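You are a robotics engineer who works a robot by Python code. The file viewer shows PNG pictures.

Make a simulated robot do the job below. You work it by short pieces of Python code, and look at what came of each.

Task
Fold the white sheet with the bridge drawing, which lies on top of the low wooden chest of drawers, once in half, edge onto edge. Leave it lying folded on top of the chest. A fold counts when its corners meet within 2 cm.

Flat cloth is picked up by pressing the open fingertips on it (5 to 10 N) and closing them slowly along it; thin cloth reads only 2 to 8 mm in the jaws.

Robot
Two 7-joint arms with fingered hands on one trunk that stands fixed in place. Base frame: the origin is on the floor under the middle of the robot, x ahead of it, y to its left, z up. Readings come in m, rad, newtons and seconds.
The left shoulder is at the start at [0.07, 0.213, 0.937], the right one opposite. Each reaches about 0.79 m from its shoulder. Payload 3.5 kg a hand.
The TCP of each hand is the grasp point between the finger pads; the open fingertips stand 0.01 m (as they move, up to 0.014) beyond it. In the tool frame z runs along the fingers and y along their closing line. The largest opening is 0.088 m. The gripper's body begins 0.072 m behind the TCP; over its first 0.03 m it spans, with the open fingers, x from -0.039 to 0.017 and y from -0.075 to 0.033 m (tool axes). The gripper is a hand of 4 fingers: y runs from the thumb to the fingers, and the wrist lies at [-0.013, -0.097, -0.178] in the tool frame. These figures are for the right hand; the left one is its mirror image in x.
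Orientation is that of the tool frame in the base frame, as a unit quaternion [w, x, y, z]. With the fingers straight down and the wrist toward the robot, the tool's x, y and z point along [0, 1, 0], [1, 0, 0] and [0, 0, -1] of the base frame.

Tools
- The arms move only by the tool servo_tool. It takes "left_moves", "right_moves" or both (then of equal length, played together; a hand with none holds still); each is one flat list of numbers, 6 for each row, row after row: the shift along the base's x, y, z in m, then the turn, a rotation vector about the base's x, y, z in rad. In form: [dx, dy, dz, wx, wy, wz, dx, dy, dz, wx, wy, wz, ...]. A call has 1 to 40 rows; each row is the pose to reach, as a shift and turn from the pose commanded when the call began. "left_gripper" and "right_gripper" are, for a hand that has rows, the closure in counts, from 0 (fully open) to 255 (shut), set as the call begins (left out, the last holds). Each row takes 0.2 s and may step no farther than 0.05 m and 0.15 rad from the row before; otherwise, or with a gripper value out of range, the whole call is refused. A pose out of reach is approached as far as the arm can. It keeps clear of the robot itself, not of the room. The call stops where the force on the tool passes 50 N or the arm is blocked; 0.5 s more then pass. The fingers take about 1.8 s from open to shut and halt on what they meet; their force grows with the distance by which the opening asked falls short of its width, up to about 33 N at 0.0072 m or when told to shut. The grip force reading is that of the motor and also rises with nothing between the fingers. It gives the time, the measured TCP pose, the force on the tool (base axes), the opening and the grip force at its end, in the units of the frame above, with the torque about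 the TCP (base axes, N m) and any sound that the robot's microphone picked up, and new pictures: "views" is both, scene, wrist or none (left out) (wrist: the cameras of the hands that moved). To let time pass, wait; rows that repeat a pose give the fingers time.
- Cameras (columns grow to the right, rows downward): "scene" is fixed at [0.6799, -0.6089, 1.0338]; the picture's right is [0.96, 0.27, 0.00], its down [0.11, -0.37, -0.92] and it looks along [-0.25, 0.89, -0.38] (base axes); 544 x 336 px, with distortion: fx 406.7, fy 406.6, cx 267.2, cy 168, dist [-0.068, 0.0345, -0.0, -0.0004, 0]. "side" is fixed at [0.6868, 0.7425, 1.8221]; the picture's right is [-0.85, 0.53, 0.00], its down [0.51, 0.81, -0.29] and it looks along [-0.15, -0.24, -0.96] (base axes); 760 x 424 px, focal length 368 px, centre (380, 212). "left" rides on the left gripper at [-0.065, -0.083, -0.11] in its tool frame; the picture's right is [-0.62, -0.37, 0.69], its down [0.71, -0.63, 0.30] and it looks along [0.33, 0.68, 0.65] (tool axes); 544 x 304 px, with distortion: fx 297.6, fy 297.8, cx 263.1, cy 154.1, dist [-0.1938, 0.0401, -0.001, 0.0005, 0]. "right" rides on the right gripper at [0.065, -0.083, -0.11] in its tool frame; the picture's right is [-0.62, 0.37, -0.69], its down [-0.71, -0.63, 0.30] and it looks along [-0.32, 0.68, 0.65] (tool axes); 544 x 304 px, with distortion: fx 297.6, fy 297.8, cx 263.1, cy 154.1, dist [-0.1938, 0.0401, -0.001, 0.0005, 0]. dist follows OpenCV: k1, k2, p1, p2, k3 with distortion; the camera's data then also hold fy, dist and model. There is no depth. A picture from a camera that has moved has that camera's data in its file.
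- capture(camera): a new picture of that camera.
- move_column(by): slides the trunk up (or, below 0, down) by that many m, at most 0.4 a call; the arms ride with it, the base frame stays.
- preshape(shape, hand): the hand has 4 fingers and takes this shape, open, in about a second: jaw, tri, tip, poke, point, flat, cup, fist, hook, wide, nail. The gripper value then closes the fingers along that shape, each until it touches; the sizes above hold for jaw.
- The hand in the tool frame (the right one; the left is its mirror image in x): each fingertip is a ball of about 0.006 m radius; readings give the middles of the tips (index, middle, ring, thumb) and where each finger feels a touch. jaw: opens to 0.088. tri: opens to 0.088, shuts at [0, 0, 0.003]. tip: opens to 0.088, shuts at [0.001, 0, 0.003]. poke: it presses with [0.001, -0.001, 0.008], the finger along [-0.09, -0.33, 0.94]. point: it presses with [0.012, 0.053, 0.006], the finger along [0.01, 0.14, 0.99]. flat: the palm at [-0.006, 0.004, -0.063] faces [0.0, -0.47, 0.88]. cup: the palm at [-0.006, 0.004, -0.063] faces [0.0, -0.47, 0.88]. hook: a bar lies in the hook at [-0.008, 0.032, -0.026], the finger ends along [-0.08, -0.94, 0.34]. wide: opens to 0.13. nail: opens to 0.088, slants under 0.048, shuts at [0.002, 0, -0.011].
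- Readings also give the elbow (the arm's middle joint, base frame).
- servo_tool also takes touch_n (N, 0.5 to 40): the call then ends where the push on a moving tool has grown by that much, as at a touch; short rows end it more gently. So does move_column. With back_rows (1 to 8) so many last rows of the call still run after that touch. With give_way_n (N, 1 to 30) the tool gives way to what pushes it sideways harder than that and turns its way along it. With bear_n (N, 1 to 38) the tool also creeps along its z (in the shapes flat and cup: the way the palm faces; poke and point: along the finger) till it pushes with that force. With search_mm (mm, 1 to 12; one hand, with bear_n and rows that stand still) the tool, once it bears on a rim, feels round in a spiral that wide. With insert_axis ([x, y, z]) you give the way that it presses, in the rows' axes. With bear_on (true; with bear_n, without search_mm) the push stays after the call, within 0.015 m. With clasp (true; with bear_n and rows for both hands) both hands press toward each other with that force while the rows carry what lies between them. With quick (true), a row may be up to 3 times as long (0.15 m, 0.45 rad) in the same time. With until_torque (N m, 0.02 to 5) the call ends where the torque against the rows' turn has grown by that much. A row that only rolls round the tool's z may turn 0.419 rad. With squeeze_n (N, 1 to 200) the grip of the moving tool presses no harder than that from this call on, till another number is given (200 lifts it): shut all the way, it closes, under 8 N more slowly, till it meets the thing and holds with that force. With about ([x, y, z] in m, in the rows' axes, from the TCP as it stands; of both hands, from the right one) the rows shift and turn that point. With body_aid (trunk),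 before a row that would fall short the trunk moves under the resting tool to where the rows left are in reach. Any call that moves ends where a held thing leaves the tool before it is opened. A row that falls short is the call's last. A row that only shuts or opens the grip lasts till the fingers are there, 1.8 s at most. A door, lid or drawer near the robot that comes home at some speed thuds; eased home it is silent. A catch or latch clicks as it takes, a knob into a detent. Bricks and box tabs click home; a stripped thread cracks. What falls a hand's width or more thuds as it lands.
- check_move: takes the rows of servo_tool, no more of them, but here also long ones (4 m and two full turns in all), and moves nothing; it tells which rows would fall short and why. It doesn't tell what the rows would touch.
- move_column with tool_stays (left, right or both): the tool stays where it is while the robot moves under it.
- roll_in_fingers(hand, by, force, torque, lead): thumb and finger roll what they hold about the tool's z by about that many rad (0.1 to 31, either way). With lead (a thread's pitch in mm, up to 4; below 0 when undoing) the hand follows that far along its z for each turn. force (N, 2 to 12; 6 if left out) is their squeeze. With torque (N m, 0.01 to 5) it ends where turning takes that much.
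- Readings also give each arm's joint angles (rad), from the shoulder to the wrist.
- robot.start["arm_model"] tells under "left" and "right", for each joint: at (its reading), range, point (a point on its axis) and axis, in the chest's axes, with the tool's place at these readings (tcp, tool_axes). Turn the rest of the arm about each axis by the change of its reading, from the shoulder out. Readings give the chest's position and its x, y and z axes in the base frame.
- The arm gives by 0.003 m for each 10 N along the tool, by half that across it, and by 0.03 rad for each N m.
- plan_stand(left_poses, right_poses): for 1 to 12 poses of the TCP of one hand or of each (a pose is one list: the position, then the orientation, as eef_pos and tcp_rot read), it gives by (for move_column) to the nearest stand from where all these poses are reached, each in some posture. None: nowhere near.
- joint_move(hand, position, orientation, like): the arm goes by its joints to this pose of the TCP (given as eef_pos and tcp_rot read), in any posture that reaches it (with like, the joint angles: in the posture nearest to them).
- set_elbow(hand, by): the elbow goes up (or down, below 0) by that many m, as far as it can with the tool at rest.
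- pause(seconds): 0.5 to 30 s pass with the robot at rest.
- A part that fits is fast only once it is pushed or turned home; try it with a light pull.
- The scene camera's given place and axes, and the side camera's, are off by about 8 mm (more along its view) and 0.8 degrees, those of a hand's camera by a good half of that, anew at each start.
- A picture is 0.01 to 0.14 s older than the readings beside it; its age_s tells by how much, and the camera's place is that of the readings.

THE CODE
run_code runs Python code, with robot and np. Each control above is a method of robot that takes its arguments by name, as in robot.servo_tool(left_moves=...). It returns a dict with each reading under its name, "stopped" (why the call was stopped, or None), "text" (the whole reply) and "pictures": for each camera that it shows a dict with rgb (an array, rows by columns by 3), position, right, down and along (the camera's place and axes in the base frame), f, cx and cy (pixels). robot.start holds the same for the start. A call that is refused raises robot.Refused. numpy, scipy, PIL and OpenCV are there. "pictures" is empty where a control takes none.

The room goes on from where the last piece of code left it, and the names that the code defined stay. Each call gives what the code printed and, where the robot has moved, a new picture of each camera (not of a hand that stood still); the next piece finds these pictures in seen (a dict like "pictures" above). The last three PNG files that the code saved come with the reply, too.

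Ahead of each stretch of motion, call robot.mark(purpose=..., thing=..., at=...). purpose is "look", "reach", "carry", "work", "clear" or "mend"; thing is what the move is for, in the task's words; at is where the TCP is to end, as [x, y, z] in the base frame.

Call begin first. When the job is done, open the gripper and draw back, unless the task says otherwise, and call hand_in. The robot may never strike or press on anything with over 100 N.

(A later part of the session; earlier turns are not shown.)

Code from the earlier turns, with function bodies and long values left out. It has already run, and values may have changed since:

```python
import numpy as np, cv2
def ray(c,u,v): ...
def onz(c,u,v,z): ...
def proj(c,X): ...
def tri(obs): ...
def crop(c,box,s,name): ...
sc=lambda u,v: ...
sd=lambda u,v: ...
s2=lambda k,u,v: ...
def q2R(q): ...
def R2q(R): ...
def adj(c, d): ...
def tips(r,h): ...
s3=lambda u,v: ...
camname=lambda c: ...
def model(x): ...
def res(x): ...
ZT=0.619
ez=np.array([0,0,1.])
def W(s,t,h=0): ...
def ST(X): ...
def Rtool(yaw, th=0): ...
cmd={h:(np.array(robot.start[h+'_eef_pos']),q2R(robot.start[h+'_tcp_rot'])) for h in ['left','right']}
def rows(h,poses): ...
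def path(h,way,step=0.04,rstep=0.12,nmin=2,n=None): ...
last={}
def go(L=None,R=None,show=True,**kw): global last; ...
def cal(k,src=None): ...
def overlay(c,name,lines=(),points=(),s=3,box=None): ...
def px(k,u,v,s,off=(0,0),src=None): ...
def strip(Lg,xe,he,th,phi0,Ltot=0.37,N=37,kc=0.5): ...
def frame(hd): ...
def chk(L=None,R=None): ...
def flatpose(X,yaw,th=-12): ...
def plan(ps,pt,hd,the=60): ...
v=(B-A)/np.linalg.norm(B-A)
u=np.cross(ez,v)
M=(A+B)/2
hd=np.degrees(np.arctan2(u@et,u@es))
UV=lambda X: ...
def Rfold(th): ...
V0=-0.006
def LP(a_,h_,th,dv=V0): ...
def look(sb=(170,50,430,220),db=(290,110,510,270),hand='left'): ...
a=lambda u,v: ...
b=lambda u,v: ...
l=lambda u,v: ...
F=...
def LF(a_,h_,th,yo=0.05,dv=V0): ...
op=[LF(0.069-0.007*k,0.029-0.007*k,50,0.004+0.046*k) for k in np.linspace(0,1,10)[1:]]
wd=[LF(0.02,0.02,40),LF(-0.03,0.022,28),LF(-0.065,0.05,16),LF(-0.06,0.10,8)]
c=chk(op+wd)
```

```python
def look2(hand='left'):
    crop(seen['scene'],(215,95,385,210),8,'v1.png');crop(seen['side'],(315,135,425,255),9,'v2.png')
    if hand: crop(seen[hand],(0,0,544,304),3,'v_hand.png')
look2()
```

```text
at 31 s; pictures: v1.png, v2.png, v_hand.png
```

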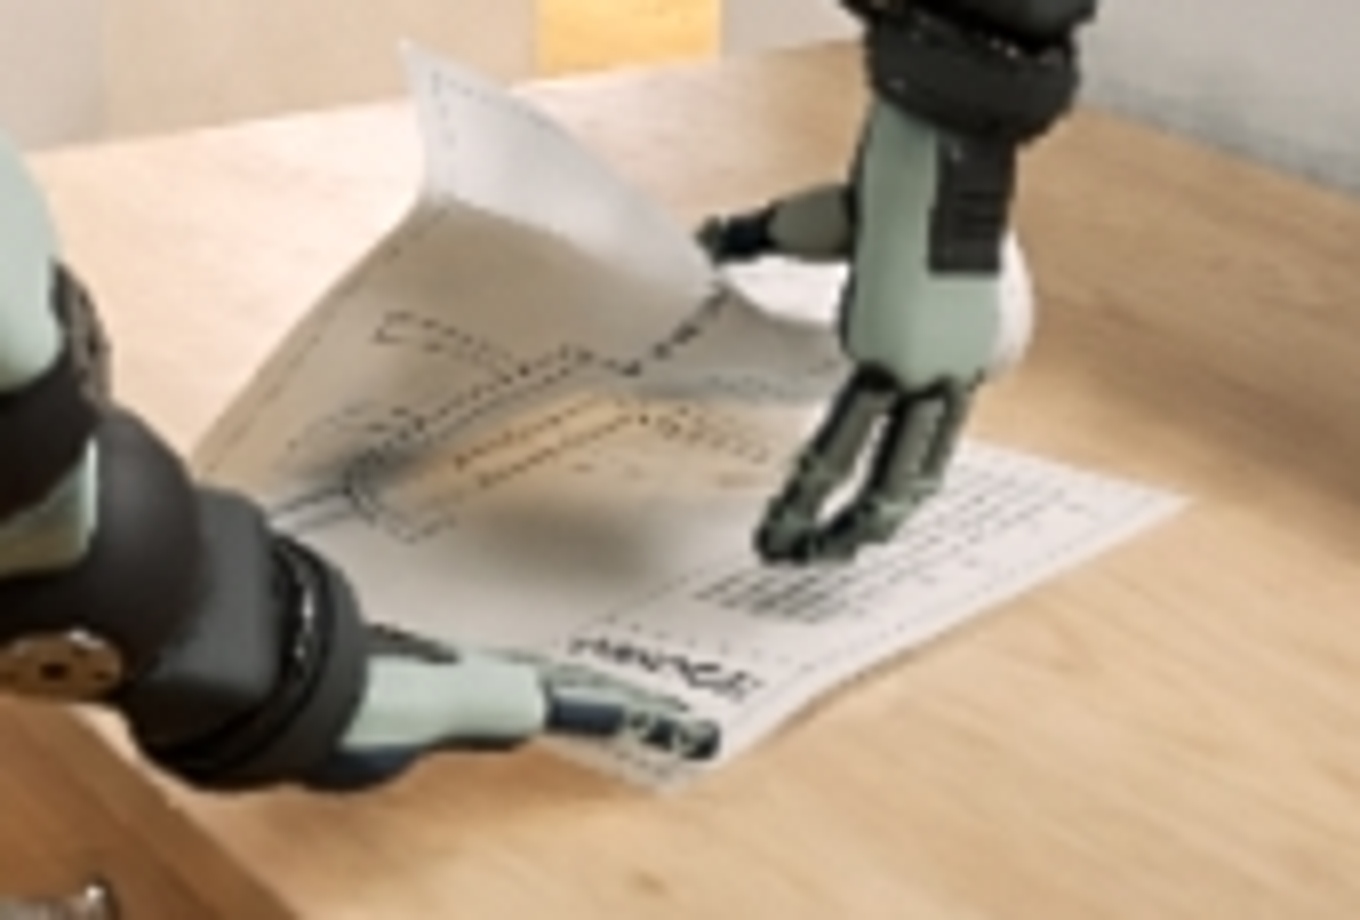

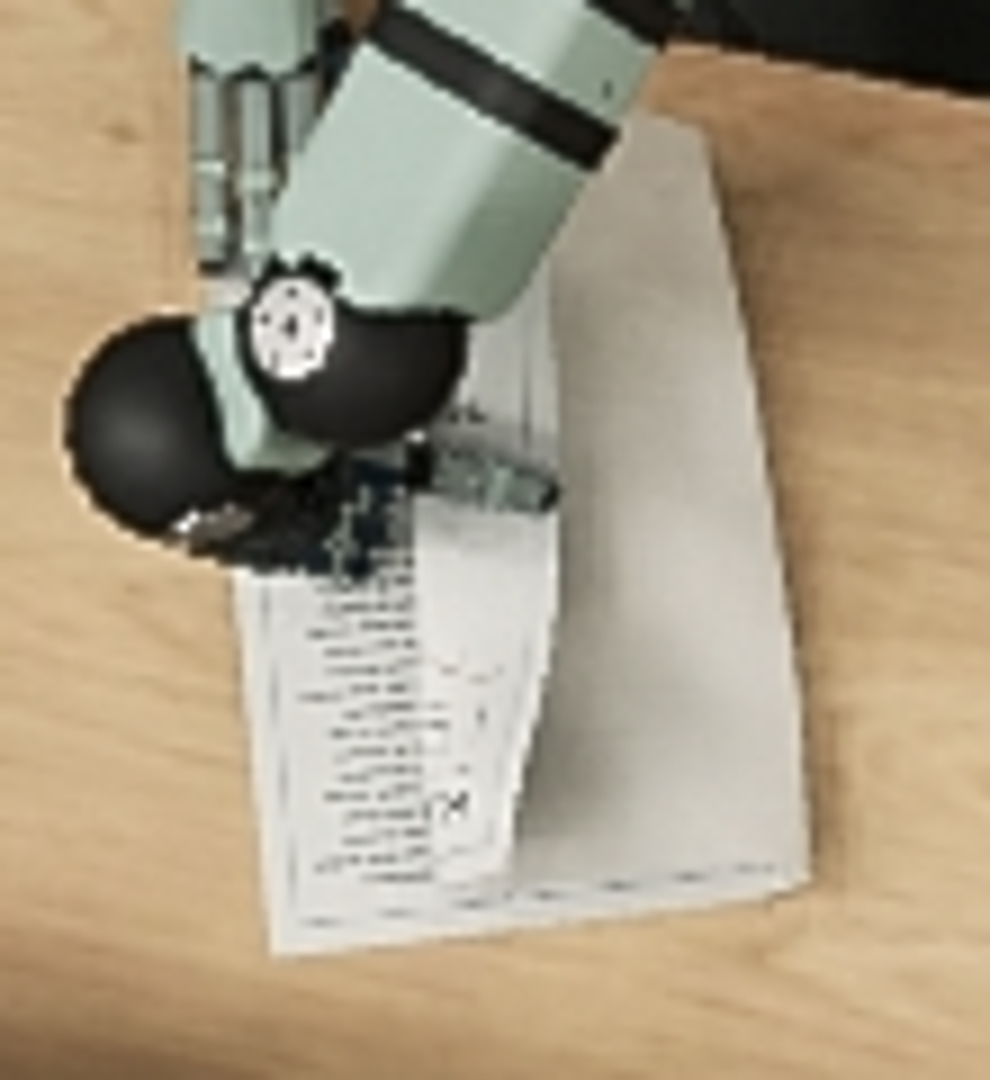

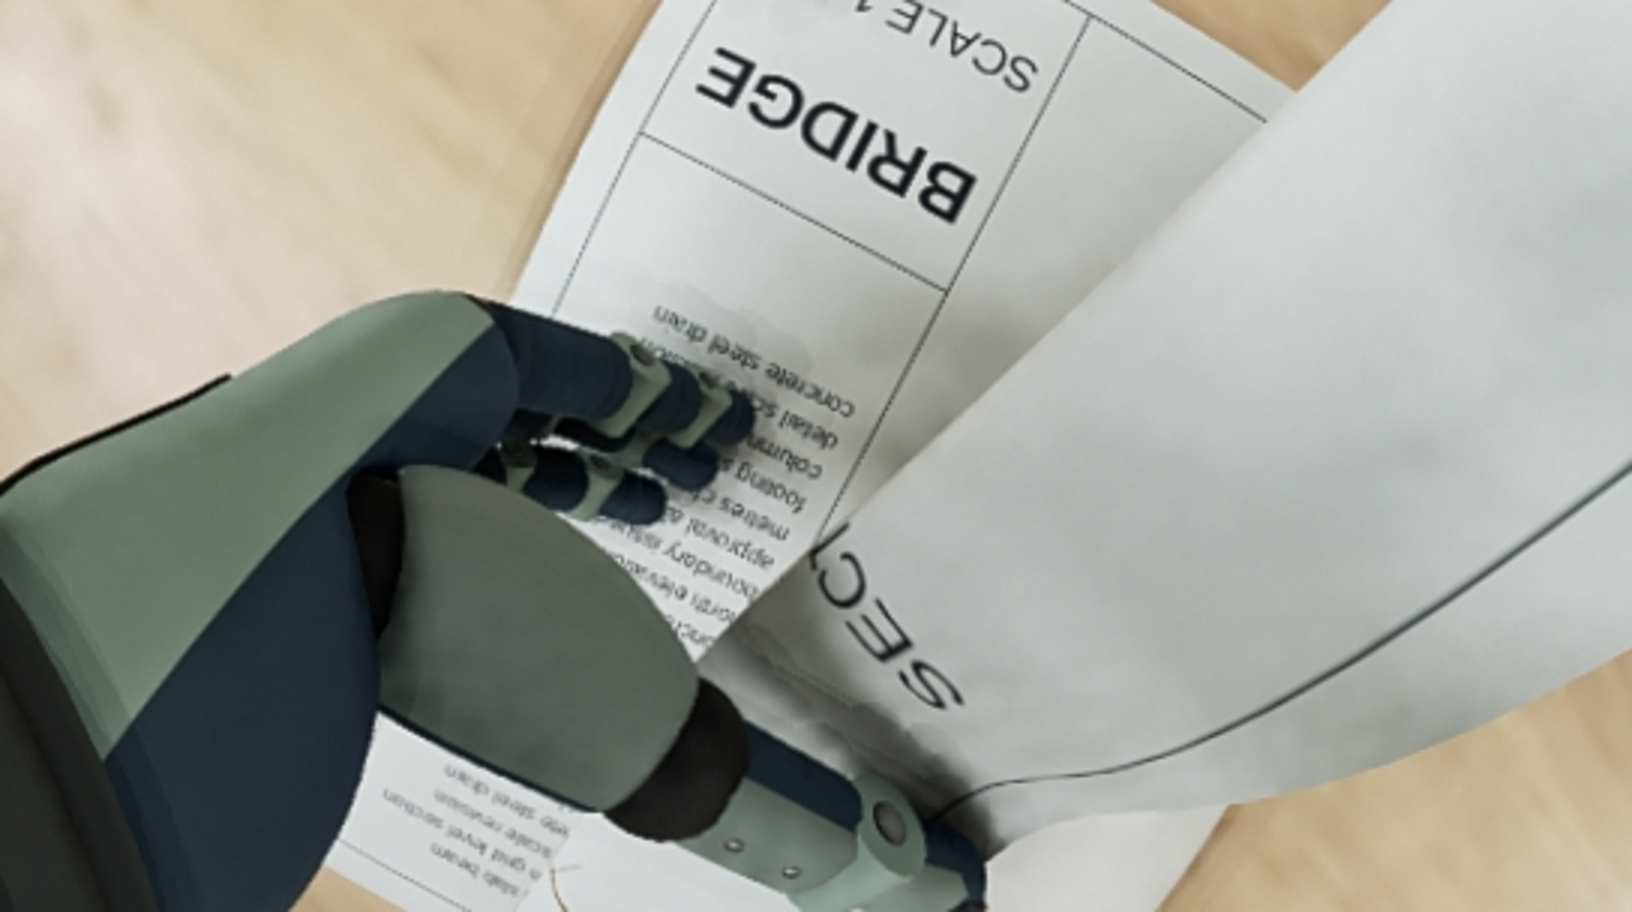

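```python
S2={k:dict(q) for k,q in seen.items()}
cs={k:robot.capture(camera=k) for k in ['scene','side','left','right']}
print(cs['scene']['text'][:200])
cur={k:cs[k]['pictures'][k] for k in cs}
for k in cur: print(k,np.abs(cur[k]['rgb'].astype(float)-S2[k]['rgb']).mean())
crop(cur['scene'],(215,95,385,210),8,'v1.png');crop(cur['right'],(0,0,544,304),3,'v2.png');crop(cur['left'],(220,180,420,304),7,'v_hand.png')
a=lambda u,v:px('scene',u,v,8,(215,95));b=lambda u,v:px('side',u,v,9,(315,135));l=lambda u,v:px('left',u,v,3)
F={'B':[a(1193,497),b(274,957)],'ridgeMid':[a(728,285),l(838,522)],'ridgeF':[a(1030,335),b(437,884)],'C':[a(1012,232),b(513,874)]}
for k,o in F.items():
    X,e=tri(o);print(k,np.round(UV(X),4),e)
for nm,uv in {'D':(403,38),'ridgeN':(428,190),'n1':(330,290),'n2':(195,458)}.items():
    o,d=ray(*a(*uv))
    print(nm,[np.round(UV(o+d*((M+v*vv-o)@v)/(d@v)),3) for vv in (-0.15,-0.13)])
```

```text
taken
scene 1.5746910743464053
side 0.9936465574313141
left 10.647044714267286
right 2.33976514125387
B [0.0129 0.149  0.0015] [np.float64(0.0003), np.float64(0.0003)]
ridgeMid [ 0.0824 -0.0289  0.1027] [np.float64(0.0033), np.float64(0.0033)]
ridgeF [0.0761 0.1371 0.048 ] [np.float64(0.0), np.float64(0.0)]
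C [0.0991 0.1461 0.0794] [np.float64(0.0057), np.float64(0.0057)]
D [array([ 0.098, -0.15 ,  0.198]), array([ 0.118, -0.13 ,  0.191])]
ridgeN [array([ 0.089, -0.15 ,  0.157]), array([ 0.108, -0.13 ,  0.149])]
n1 [array([ 0.128, -0.15 ,  0.119]), array([ 0.149, -0.13 ,  0.11 ])]
n2 [array([ 0.189, -0.15 ,  0.051]), array([ 0.212, -0.13 ,  0.039])]
at 34 s; pictures: v1.png, v2.png, v_hand.png
```

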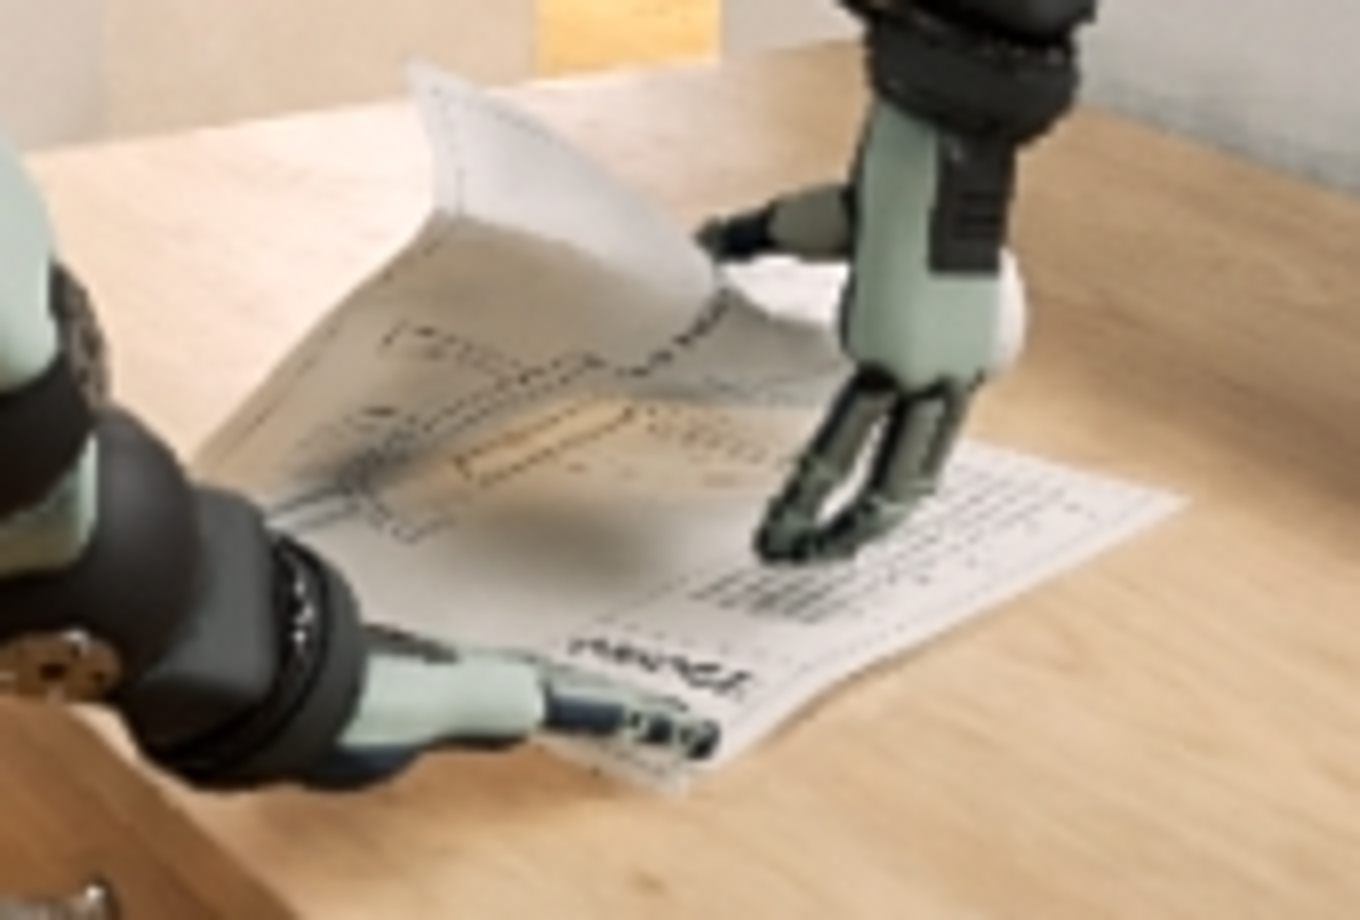

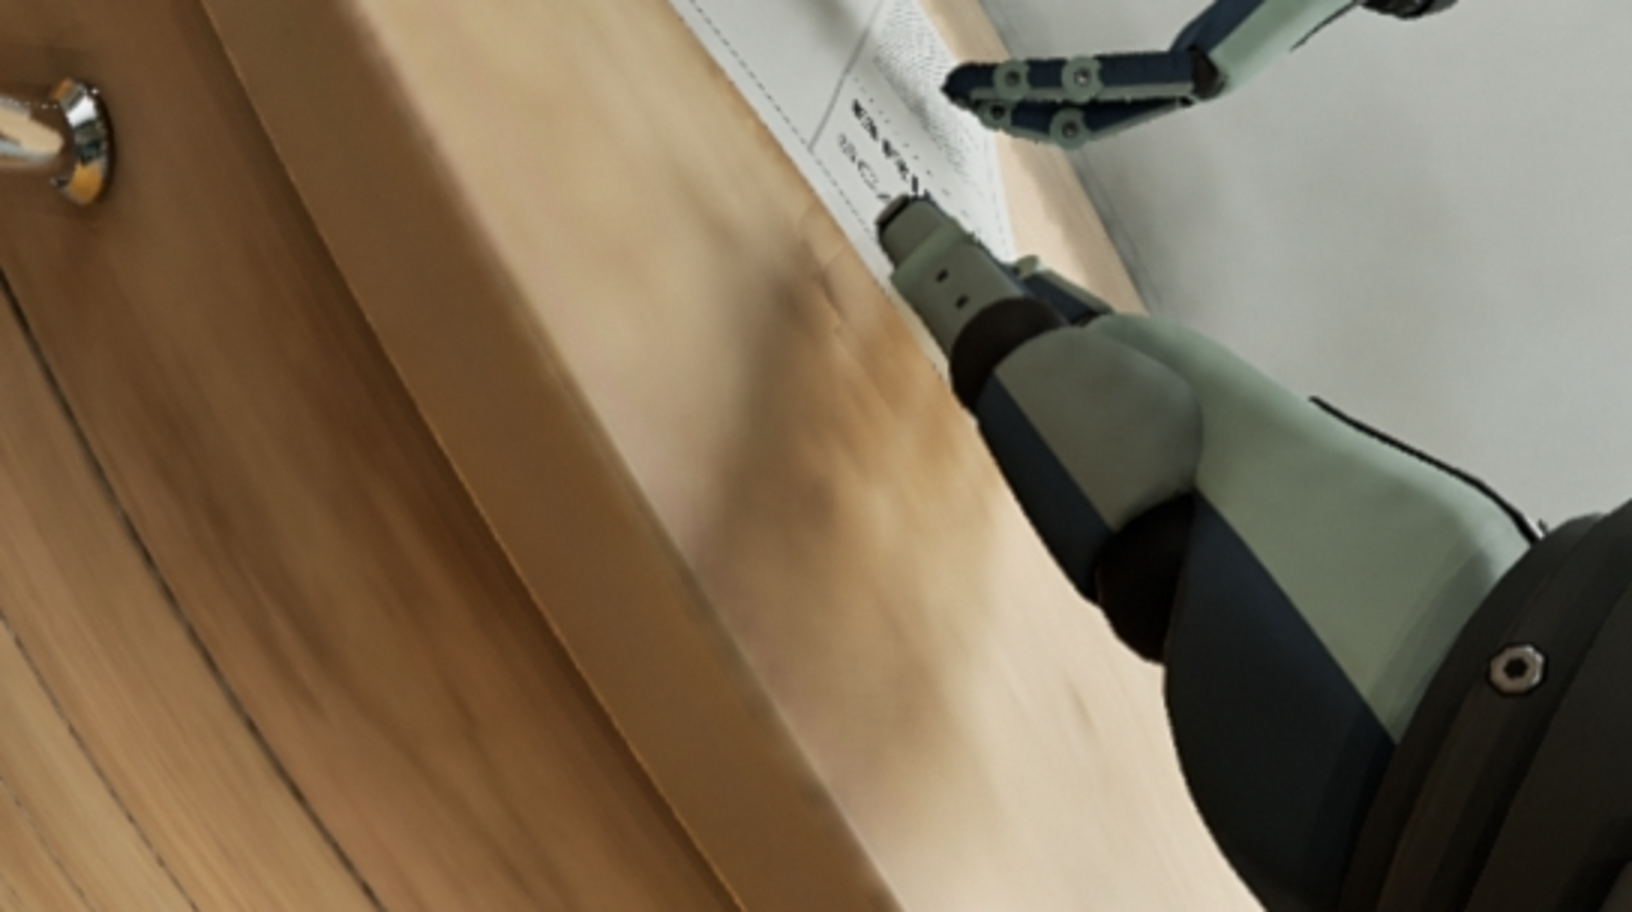

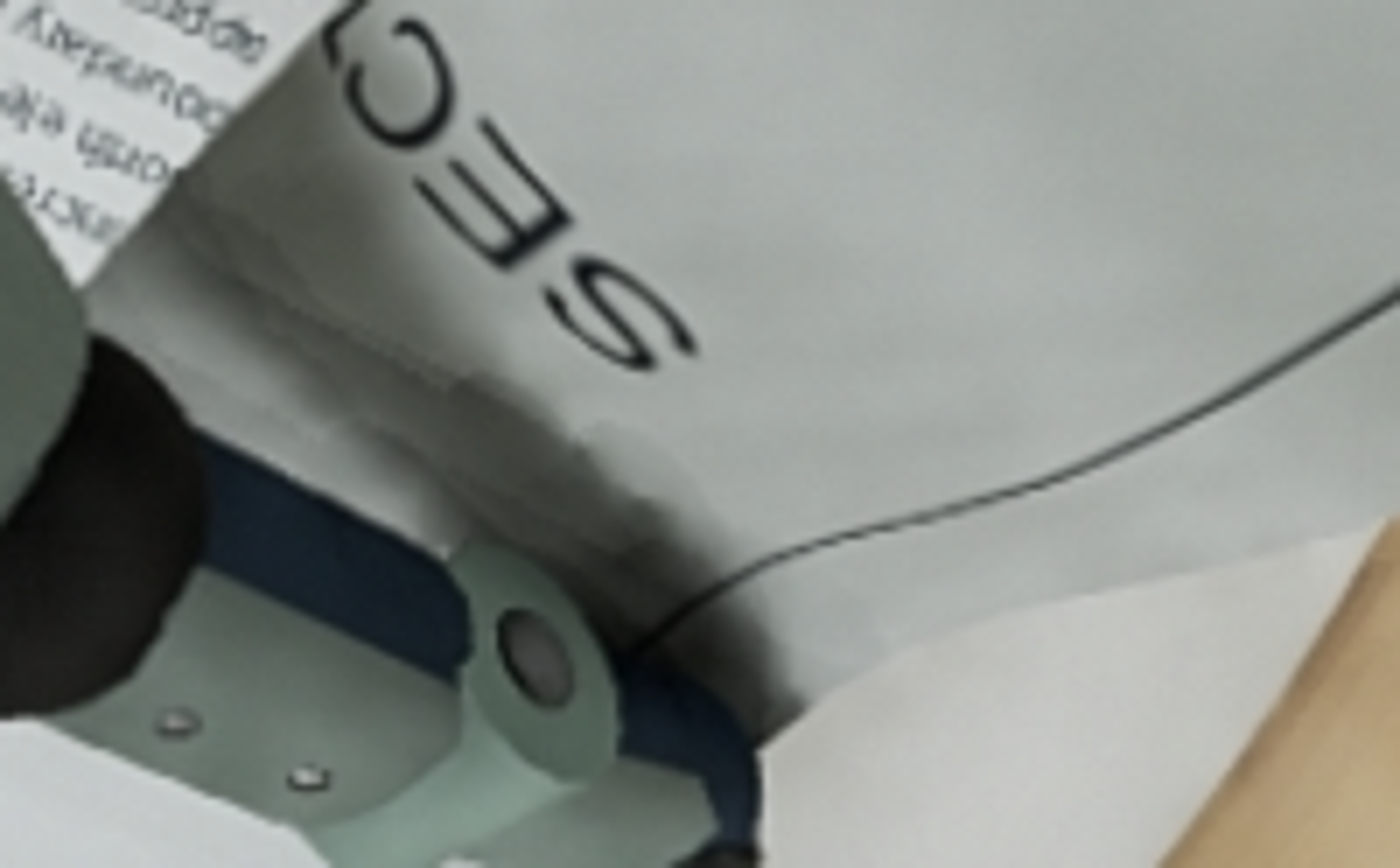

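```python
S3=cur
cs={k:robot.capture(camera=k) for k in ['scene','side','left']}
cur={k:cs[k]['pictures'][k] for k in cs}
for k in cur: print(k,np.abs(cur[k]['rgb'].astype(float)-S3[k]['rgb']).mean(), np.abs(seen[k]['rgb'].astype(float)-S3[k]['rgb']).mean())
crop(cur['scene'],(215,95,385,210),8,'v1.png');crop(cur['side'],(315,135,425,255),9,'v2.png');crop(cur['left'],(0,0,544,304),3,'v_hand.png')
```

```text
scene 1.3752425449346406 1.5746910743464053
side 1.244028260509765 0.9936465574313141
left 13.029177954076367 10.647044714267286
at 37 s; pictures: v1.png, v2.png, v_hand.png
```

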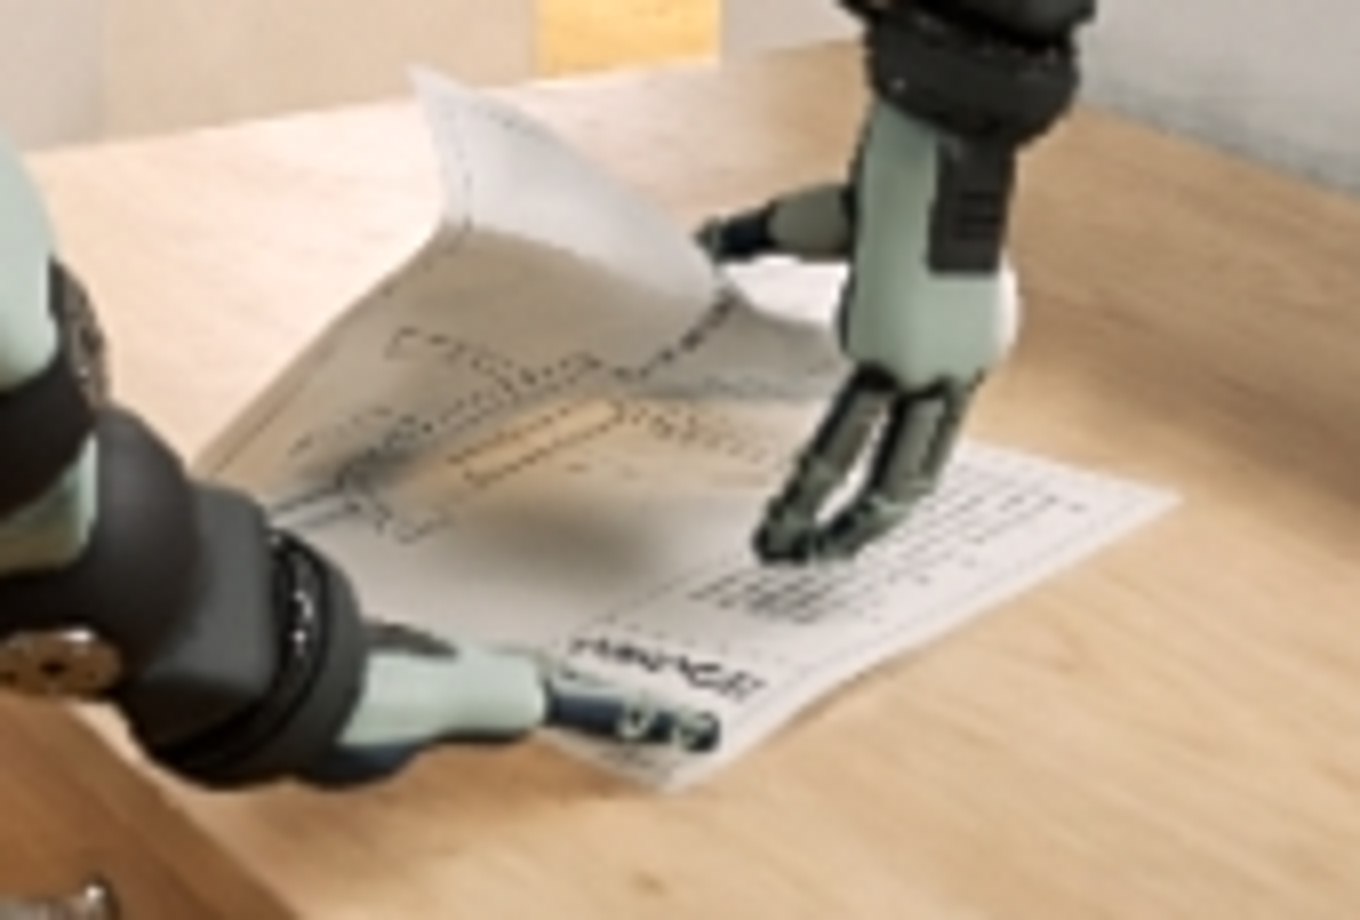

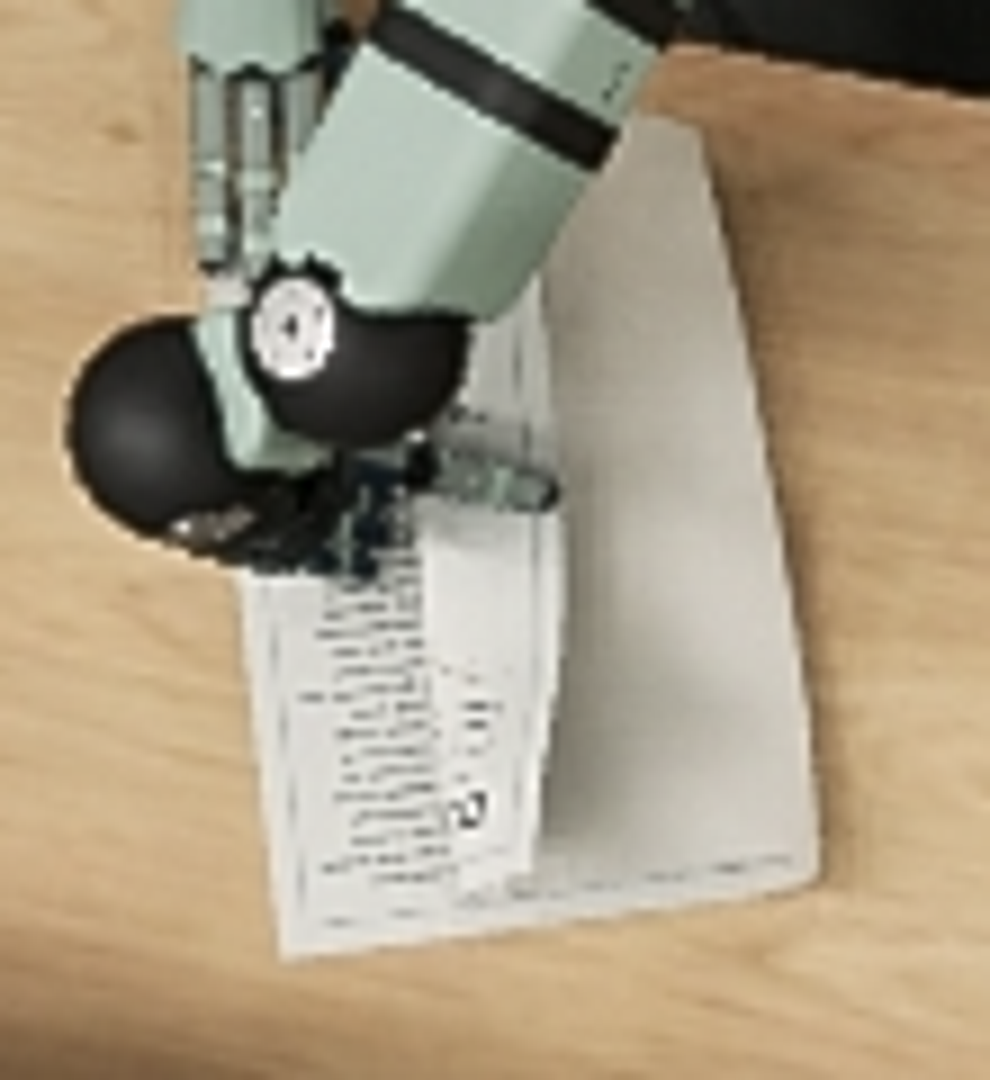

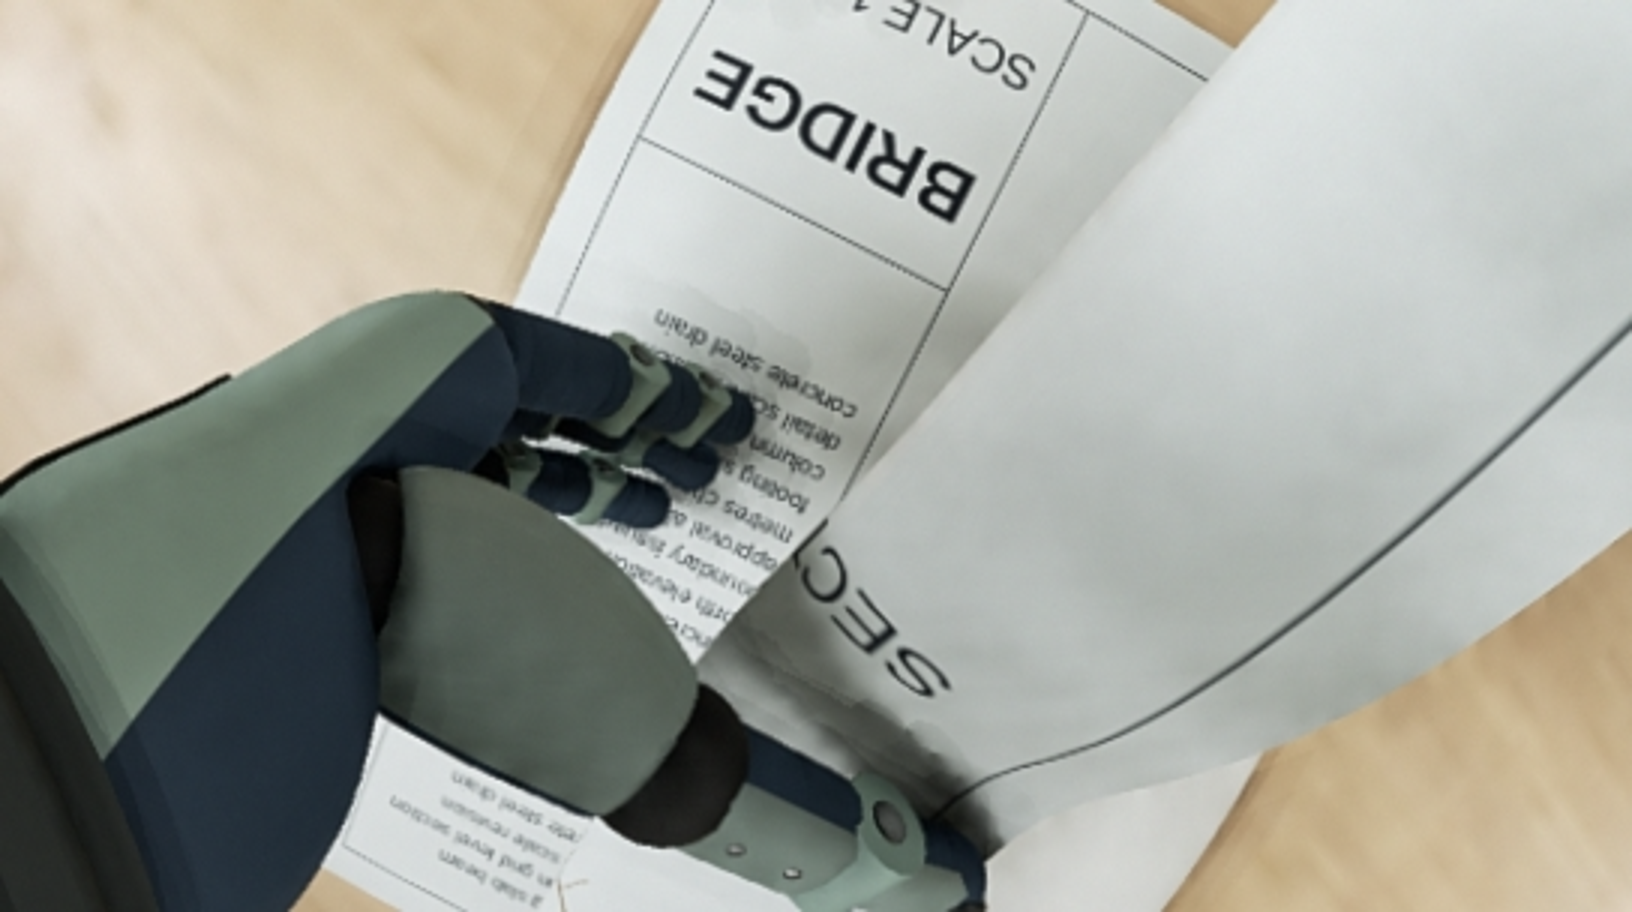

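```python
yw=45-hd
def RP(a_,b_,h_,th=-12,dy=0): return flatpose(M+u*a_+v*b_+ez*h_,yw+dy,th)
Lpin=(cmd['left'][0]-u*0.012-ez*0.010,cmd['left'][1])
for th,dy in [(-12,0),(-4,0),(-12,8)]:
    way=[RP(0.022,-0.135,0.015),RP(0.05,-0.19,0.035),RP(0.15,-0.195,0.09,th,dy),RP(0.205,-0.14,0.115,th,dy),RP(0.195,-0.04,0.10,th,dy),RP(0.155,-0.04,0.055,th,dy),RP(0.13,-0.04,0.002,th,dy)]
    print(th,dy,chk([Lpin]*len(way),way))
```

```text
-12 0 every row is in reach
-4 0 right hand would fall short: row 5 (row 5: joint 2 at its end (1 is at the shoulder); short by 0.018 m and 0.0 rad; another posture of the arm reaches the last pose; with body_aid the robot looks for a place from which the rows ar
-12 8 every row is in reach
at 39 s; pictures: scene, side
```

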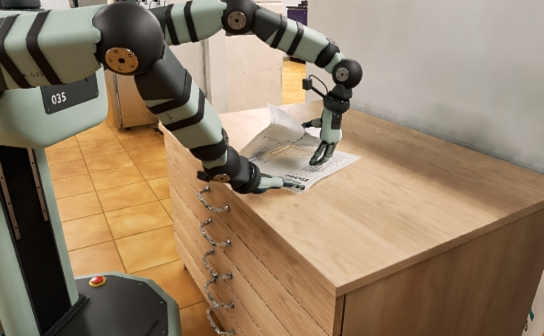

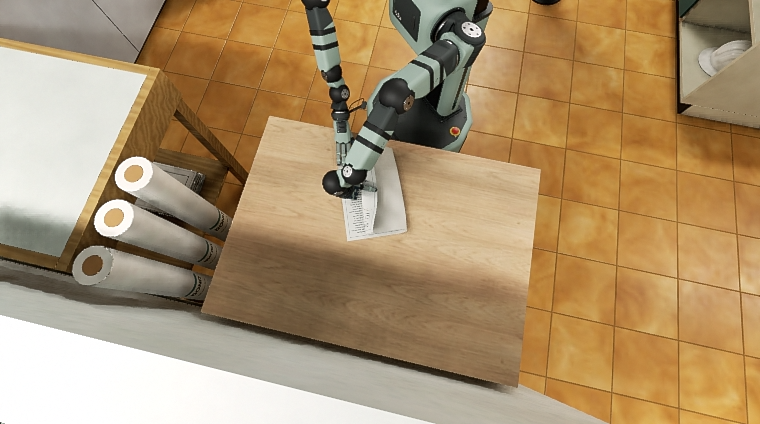

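```python
p,R=cmd['left']
robot.mark(purpose='work',thing='white sheet with the bridge drawing',at=[float(q) for q in Lpin[0]])
r=go(L=[(p-u*0.012*k-ez*0.006*k,R) for k in [0.33,0.66,1,1,1]],bear_n=2.5,bear_on=True,insert_axis=[0,0,-1],show=False)
print(np.round(UV(tips(r,'left')),4),r['left_ft_force'],r.get('left_touch'),r['stopped'])
way=[RP(0.022,-0.133,0.015),RP(0.05,-0.19,0.035),RP(0.15,-0.195,0.09),RP(0.205,-0.14,0.115),RP(0.195,-0.05,0.105),RP(0.18,-0.04,0.085)]
robot.mark(purpose='reach',thing='white sheet with the bridge drawing',at=[float(q) for q in way[-1][0]])
r=go(R=path('right',way,step=0.03))
print(np.round(UV(tips(r,'left')),4),np.round(UV(tips(r,'right')),4))
```

```text
[[ 0.0504 -0.0246  0.0126]
 [ 0.0499 -0.011   0.0087]
 [ 0.0458  0.0029  0.0077]
 [ 0.1123  0.0064  0.085 ]] [-0.4, 0.1, 0.5] None None
right st [0.4785 0.0906 0.055 ] tips [[0.5107, 0.16, 0.0915], [0.4942, 0.1727, 0.0898], [0.4745, 0.17, 0.0929], [0.5245, 0.118, 0.1022]]
time: 44.0
left_eef_pos: [0.5218, 0.3515, 0.6701]
left_tcp_rot: [-0.331, 0.835, 0.353, -0.263]
left_ft_force: [-0.9, -0.5, 2.1]
left_still pressing with: 2.5
left_wrist_torque: [0.01, -0.09, -0.01]
left_width: 0.0807
left_grasp_force: 0.1
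left_shape: jaw
left_fingertips: [[-0.0049, 0.0503, 0.0012], [0.0091, 0.0498, 0.0034], [0.0228, 0.0511, -0.0004], [-0.0008, -0.0498, 0.0022]]
left_touch: [-, -, [0.0261, 0.0561, 0.0052], -]
left_joint angles: [1.81, 0.225, -0.298, 0.761, -0.642, -1.279, -0.424]
left_elbow: [0.353, 0.2892, 0.9743]
right_eef_pos: [0.3712, 0.299, 0.674]
right_tcp_rot: [0.049, 0.247, 0.963, 0.095]
right_ft_force: [-0.1, -1.1, -1.1]
right_wrist_torque: [-0.04, 0.02, -0.01]
right_width: 0.0809
right_grasp_force: 0.1
right_shape: flat
right_fingertips: [[0.0102, 0.0816, -0.0205], [-0.0091, 0.0886, -0.0164], [-0.0274, 0.0812, -0.0202], [0.0344, 0.0483, -0.0397]]
right_joint angles: [1.665, -0.387, 1.279, 1.442, 0.632, 0.483, -0.939]
right_elbow: [0.3337, -0.0752, 0.9517]
right joints allow a turn about the tool's z of: [0.175, -0.873]
trunk travel left (down, up): [-0.5, 0.34]
chest position: [0.0024, 0.0022, 0.9365]
chest axes: [[1.0, 0.0, -0.0034], [0.0, 1.0, -0.0017], [0.0034, 0.0017, 1.0]]
[[ 0.0488 -0.0237  0.0142]
 [ 0.0483 -0.0101  0.0103]
 [ 0.0422  0.0027  0.009 ]
 [ 0.1107  0.0073  0.0866]] [[ 0.1967 -0.0475  0.0915]
 [ 0.1772 -0.0401  0.0898]
 [ 0.1591 -0.0483  0.0929]
 [ 0.2218 -0.0838  0.1022]]
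at 44 s; pictures: scene, right, left, side
```

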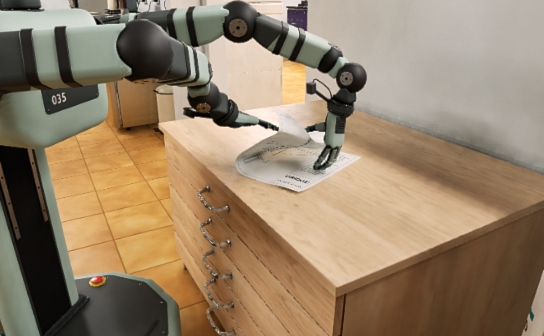

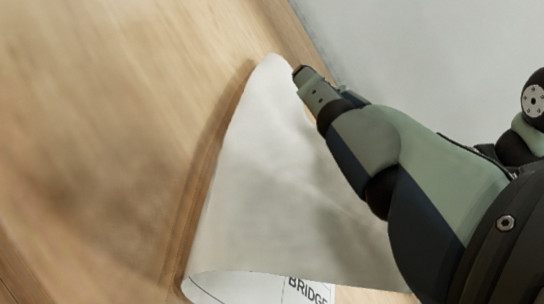

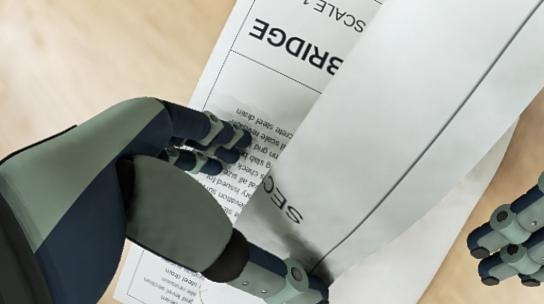

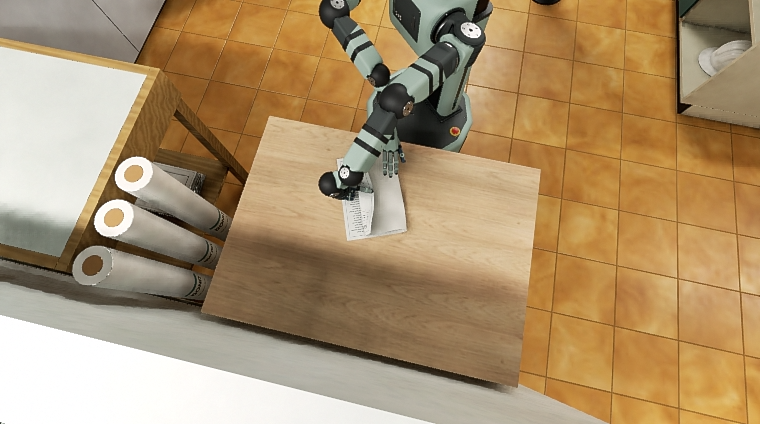

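```python
look2()
```

```text
at 44 s; pictures: v1.png, v2.png, v_hand.png
```

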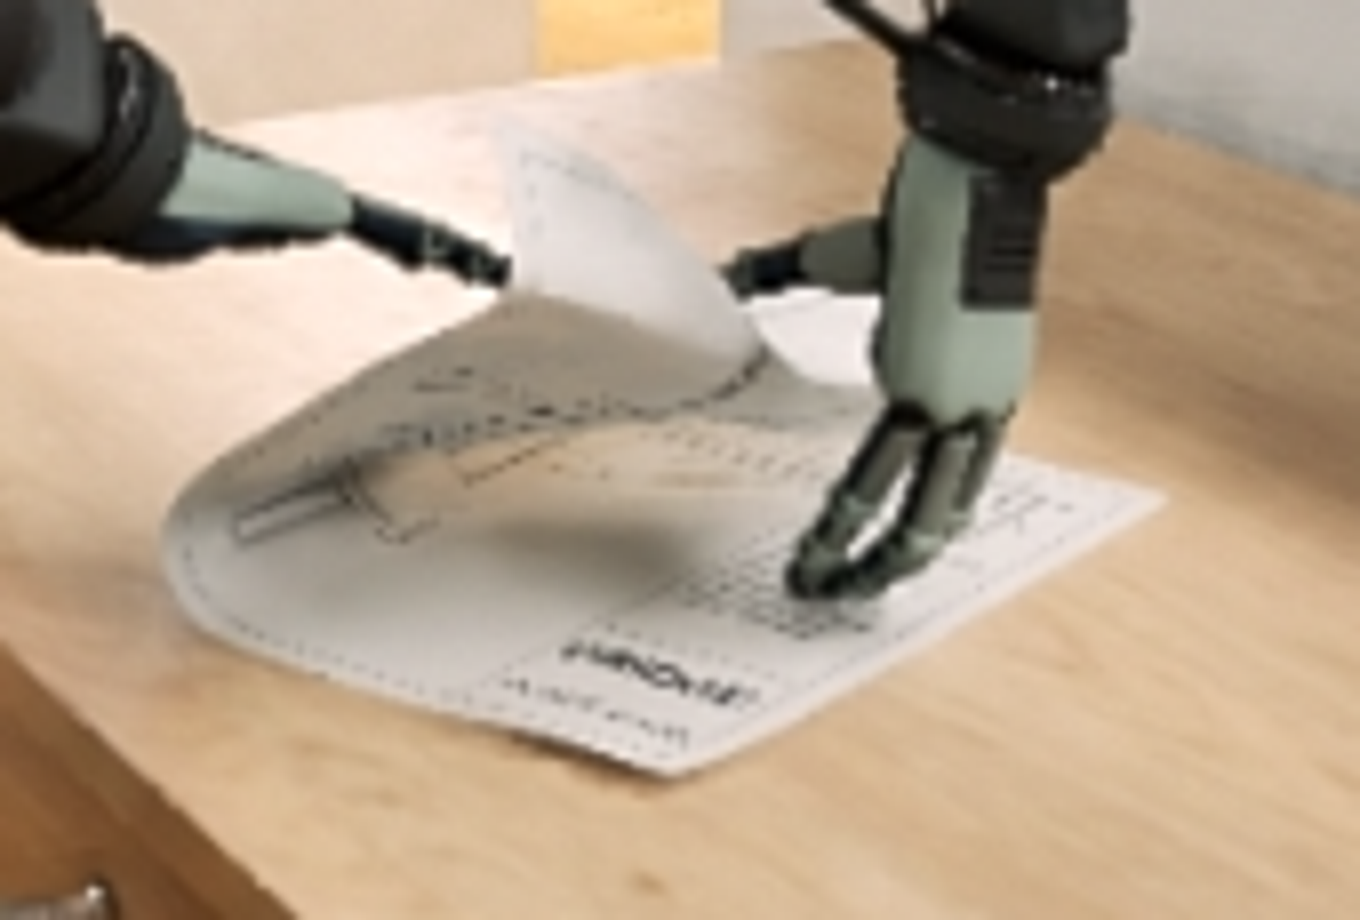

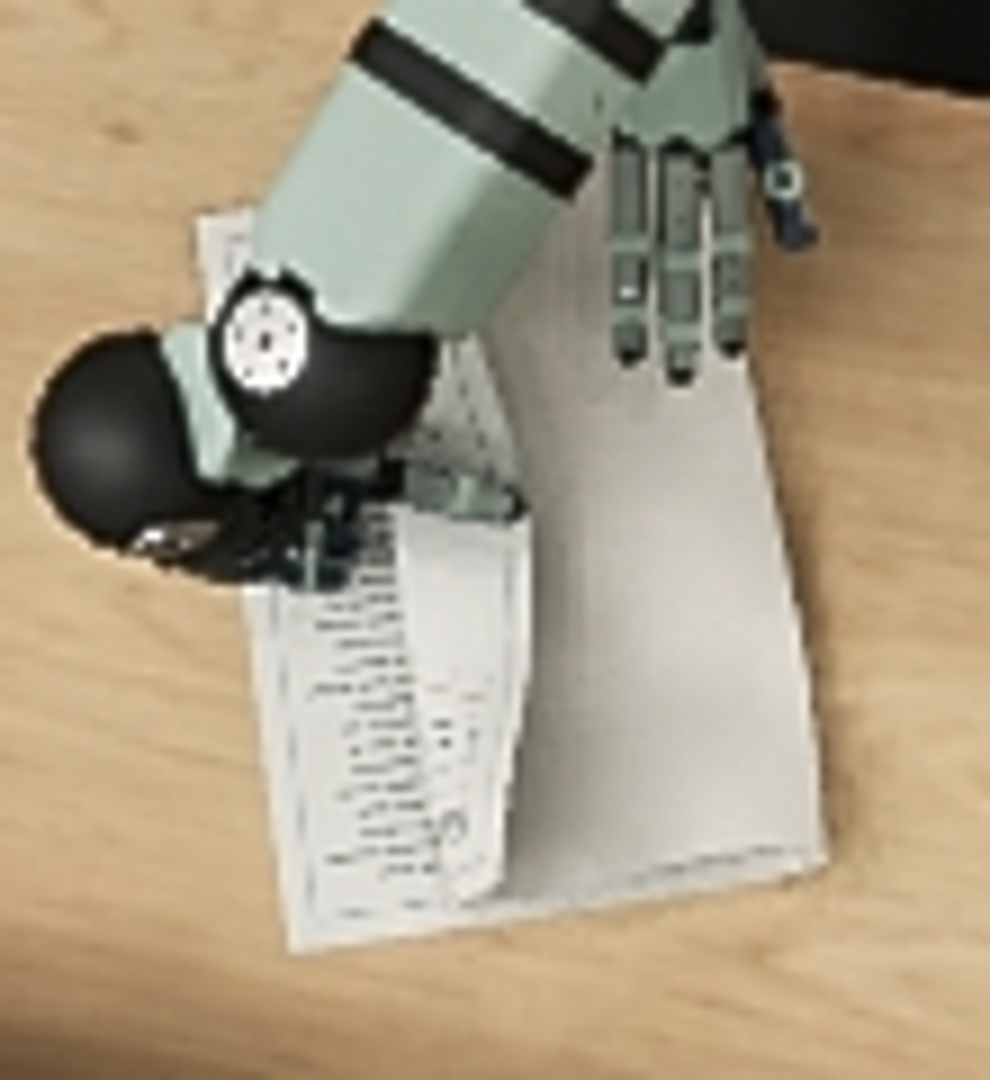

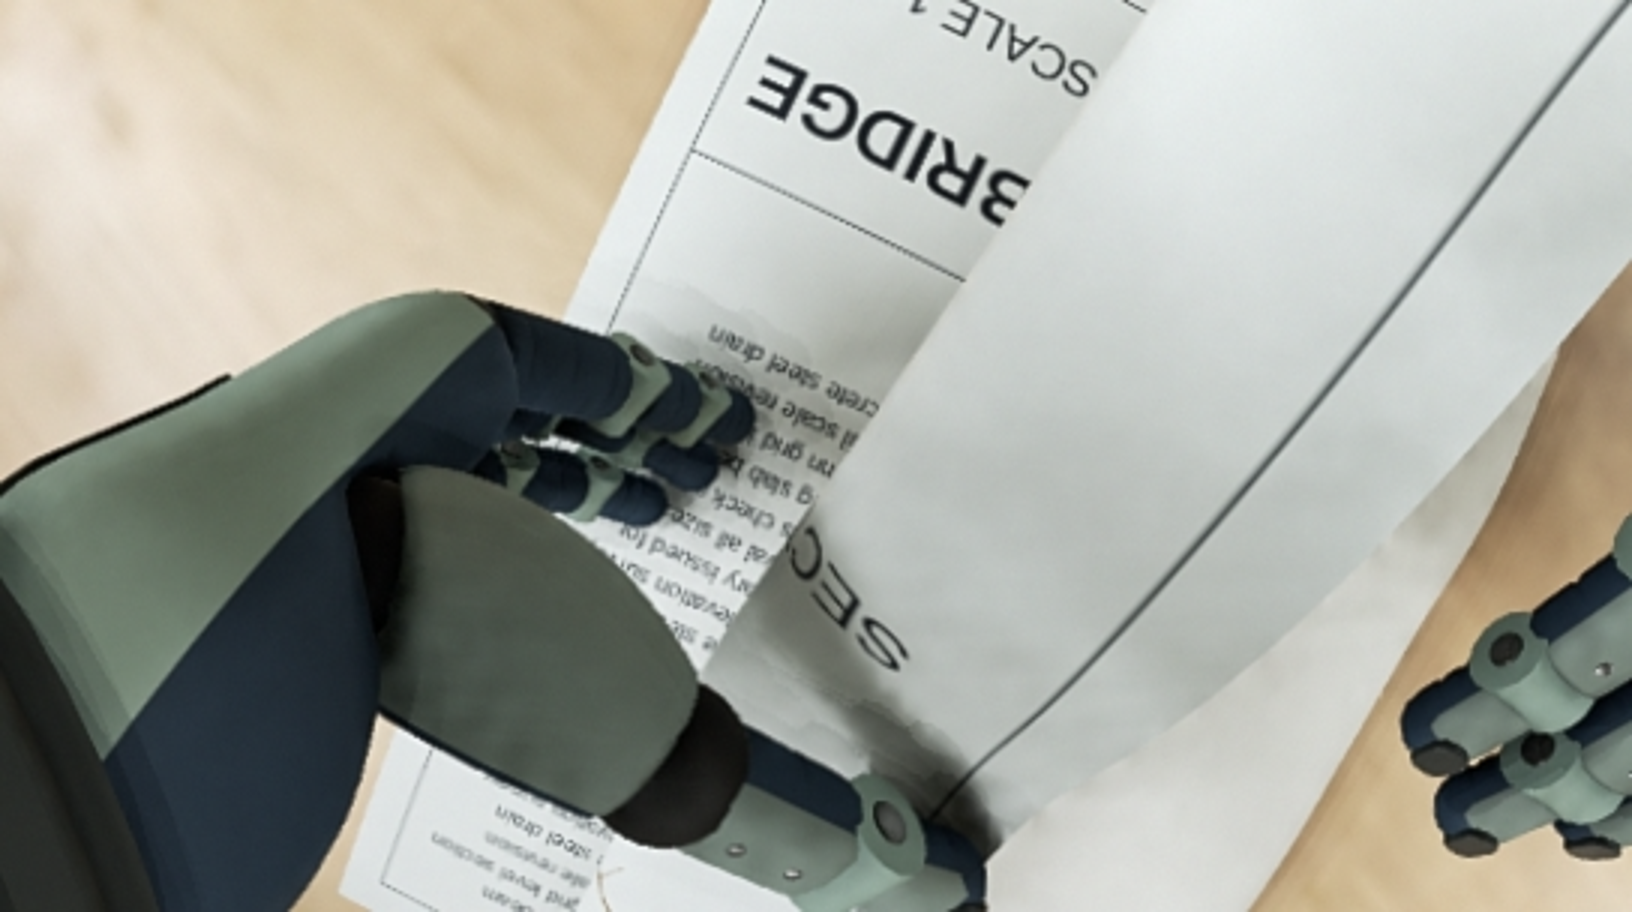

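```python
rr=lambda u_,v_:px('right',u_,v_,1)
F={'A':[a(676,779),b(196,216)],'B':[a(1169,496),b(291,953)],'ridgeMid':[a(770,345),l(812,512)],'foldN':[a(162,555),rr(181,286)]}
for k,o in F.items():
    X,e=tri(o);print(k,np.round(UV(X),4),e)
A2=tri(F['A'])[0];B2=tri(F['B'])[0];A2[2]=B2[2]=ZT
v2=(B2-A2)/np.linalg.norm(B2-A2);u2=np.cross(ez,v2);M2=(A2+B2)/2;print(np.degrees(np.arctan2(u2@v,u2@u)))
UV2=lambda X:np.stack([(np.array(X)-M2)@u2,(np.array(X)-M2)@v2,np.array(X)[...,2]-ZT],-1)
pr=[]
for uv in [(676,779),(520,728),(400,698),(300,673),(230,648),(185,612),(162,560),(175,505),(215,462),(300,405),(400,352),(505,297),(515,230),(498,118)]:
    o,d=ray(*a(*uv));X=o+d*((A2-o)@v2)/(d@v2);pr.append(UV2(X))
pr=np.array(pr);print(np.round(np.c_[pr[:,[0,2]],np.r_[0,np.cumsum(np.linalg.norm(np.diff(pr,axis=0),axis=1))]],3))
for uv in [(745,370),(790,580),(825,850)]: print('fold',np.round(UV2(onz(*b(*uv),ZT+0.025)),4))
print(np.round(UV2(tips(r,'left')),4),np.round(UV2(tips(r,'right')),4))
```

```text
A [-0.0051 -0.1492  0.0067] [np.float64(0.0006), np.float64(0.0006)]
B [0.02   0.1472 0.0003] [np.float64(0.0013), np.float64(0.0013)]
ridgeMid [ 0.0675 -0.0265  0.0861] [np.float64(0.0037), np.float64(0.0037)]
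foldN [ 0.1902 -0.1672  0.021 ] [np.float64(0.0029), np.float64(0.0029)]
-4.843392130274681
[[-0.001  0.007  0.   ]
 [ 0.054  0.006  0.055]
 [ 0.099  0.002  0.1  ]
 [ 0.138 -0.001  0.139]
 [ 0.167 -0.001  0.168]
 [ 0.185  0.006  0.188]
 [ 0.194  0.021  0.205]
 [ 0.188  0.041  0.226]
 [ 0.171  0.06   0.251]
 [ 0.136  0.086  0.295]
 [ 0.098  0.11   0.34 ]
 [ 0.061  0.134  0.384]
 [ 0.057  0.154  0.404]
 [ 0.064  0.184  0.435]]
fold [ 0.2012 -0.0434  0.025 ]
fold [0.2036 0.0427 0.025 ]
fold [0.1984 0.1473 0.025 ]
[[ 0.0431 -0.0192  0.0142]
 [ 0.0415 -0.0056  0.0103]
 [ 0.0343  0.0066  0.009 ]
 [ 0.1022  0.017   0.0866]] [[ 0.1925 -0.0304  0.0915]
 [ 0.1724 -0.0246  0.0898]
 [ 0.1551 -0.0343  0.0929]
 [ 0.2206 -0.0644  0.1022]]
at 44 s; pictures: none, as the robot has not moved
```

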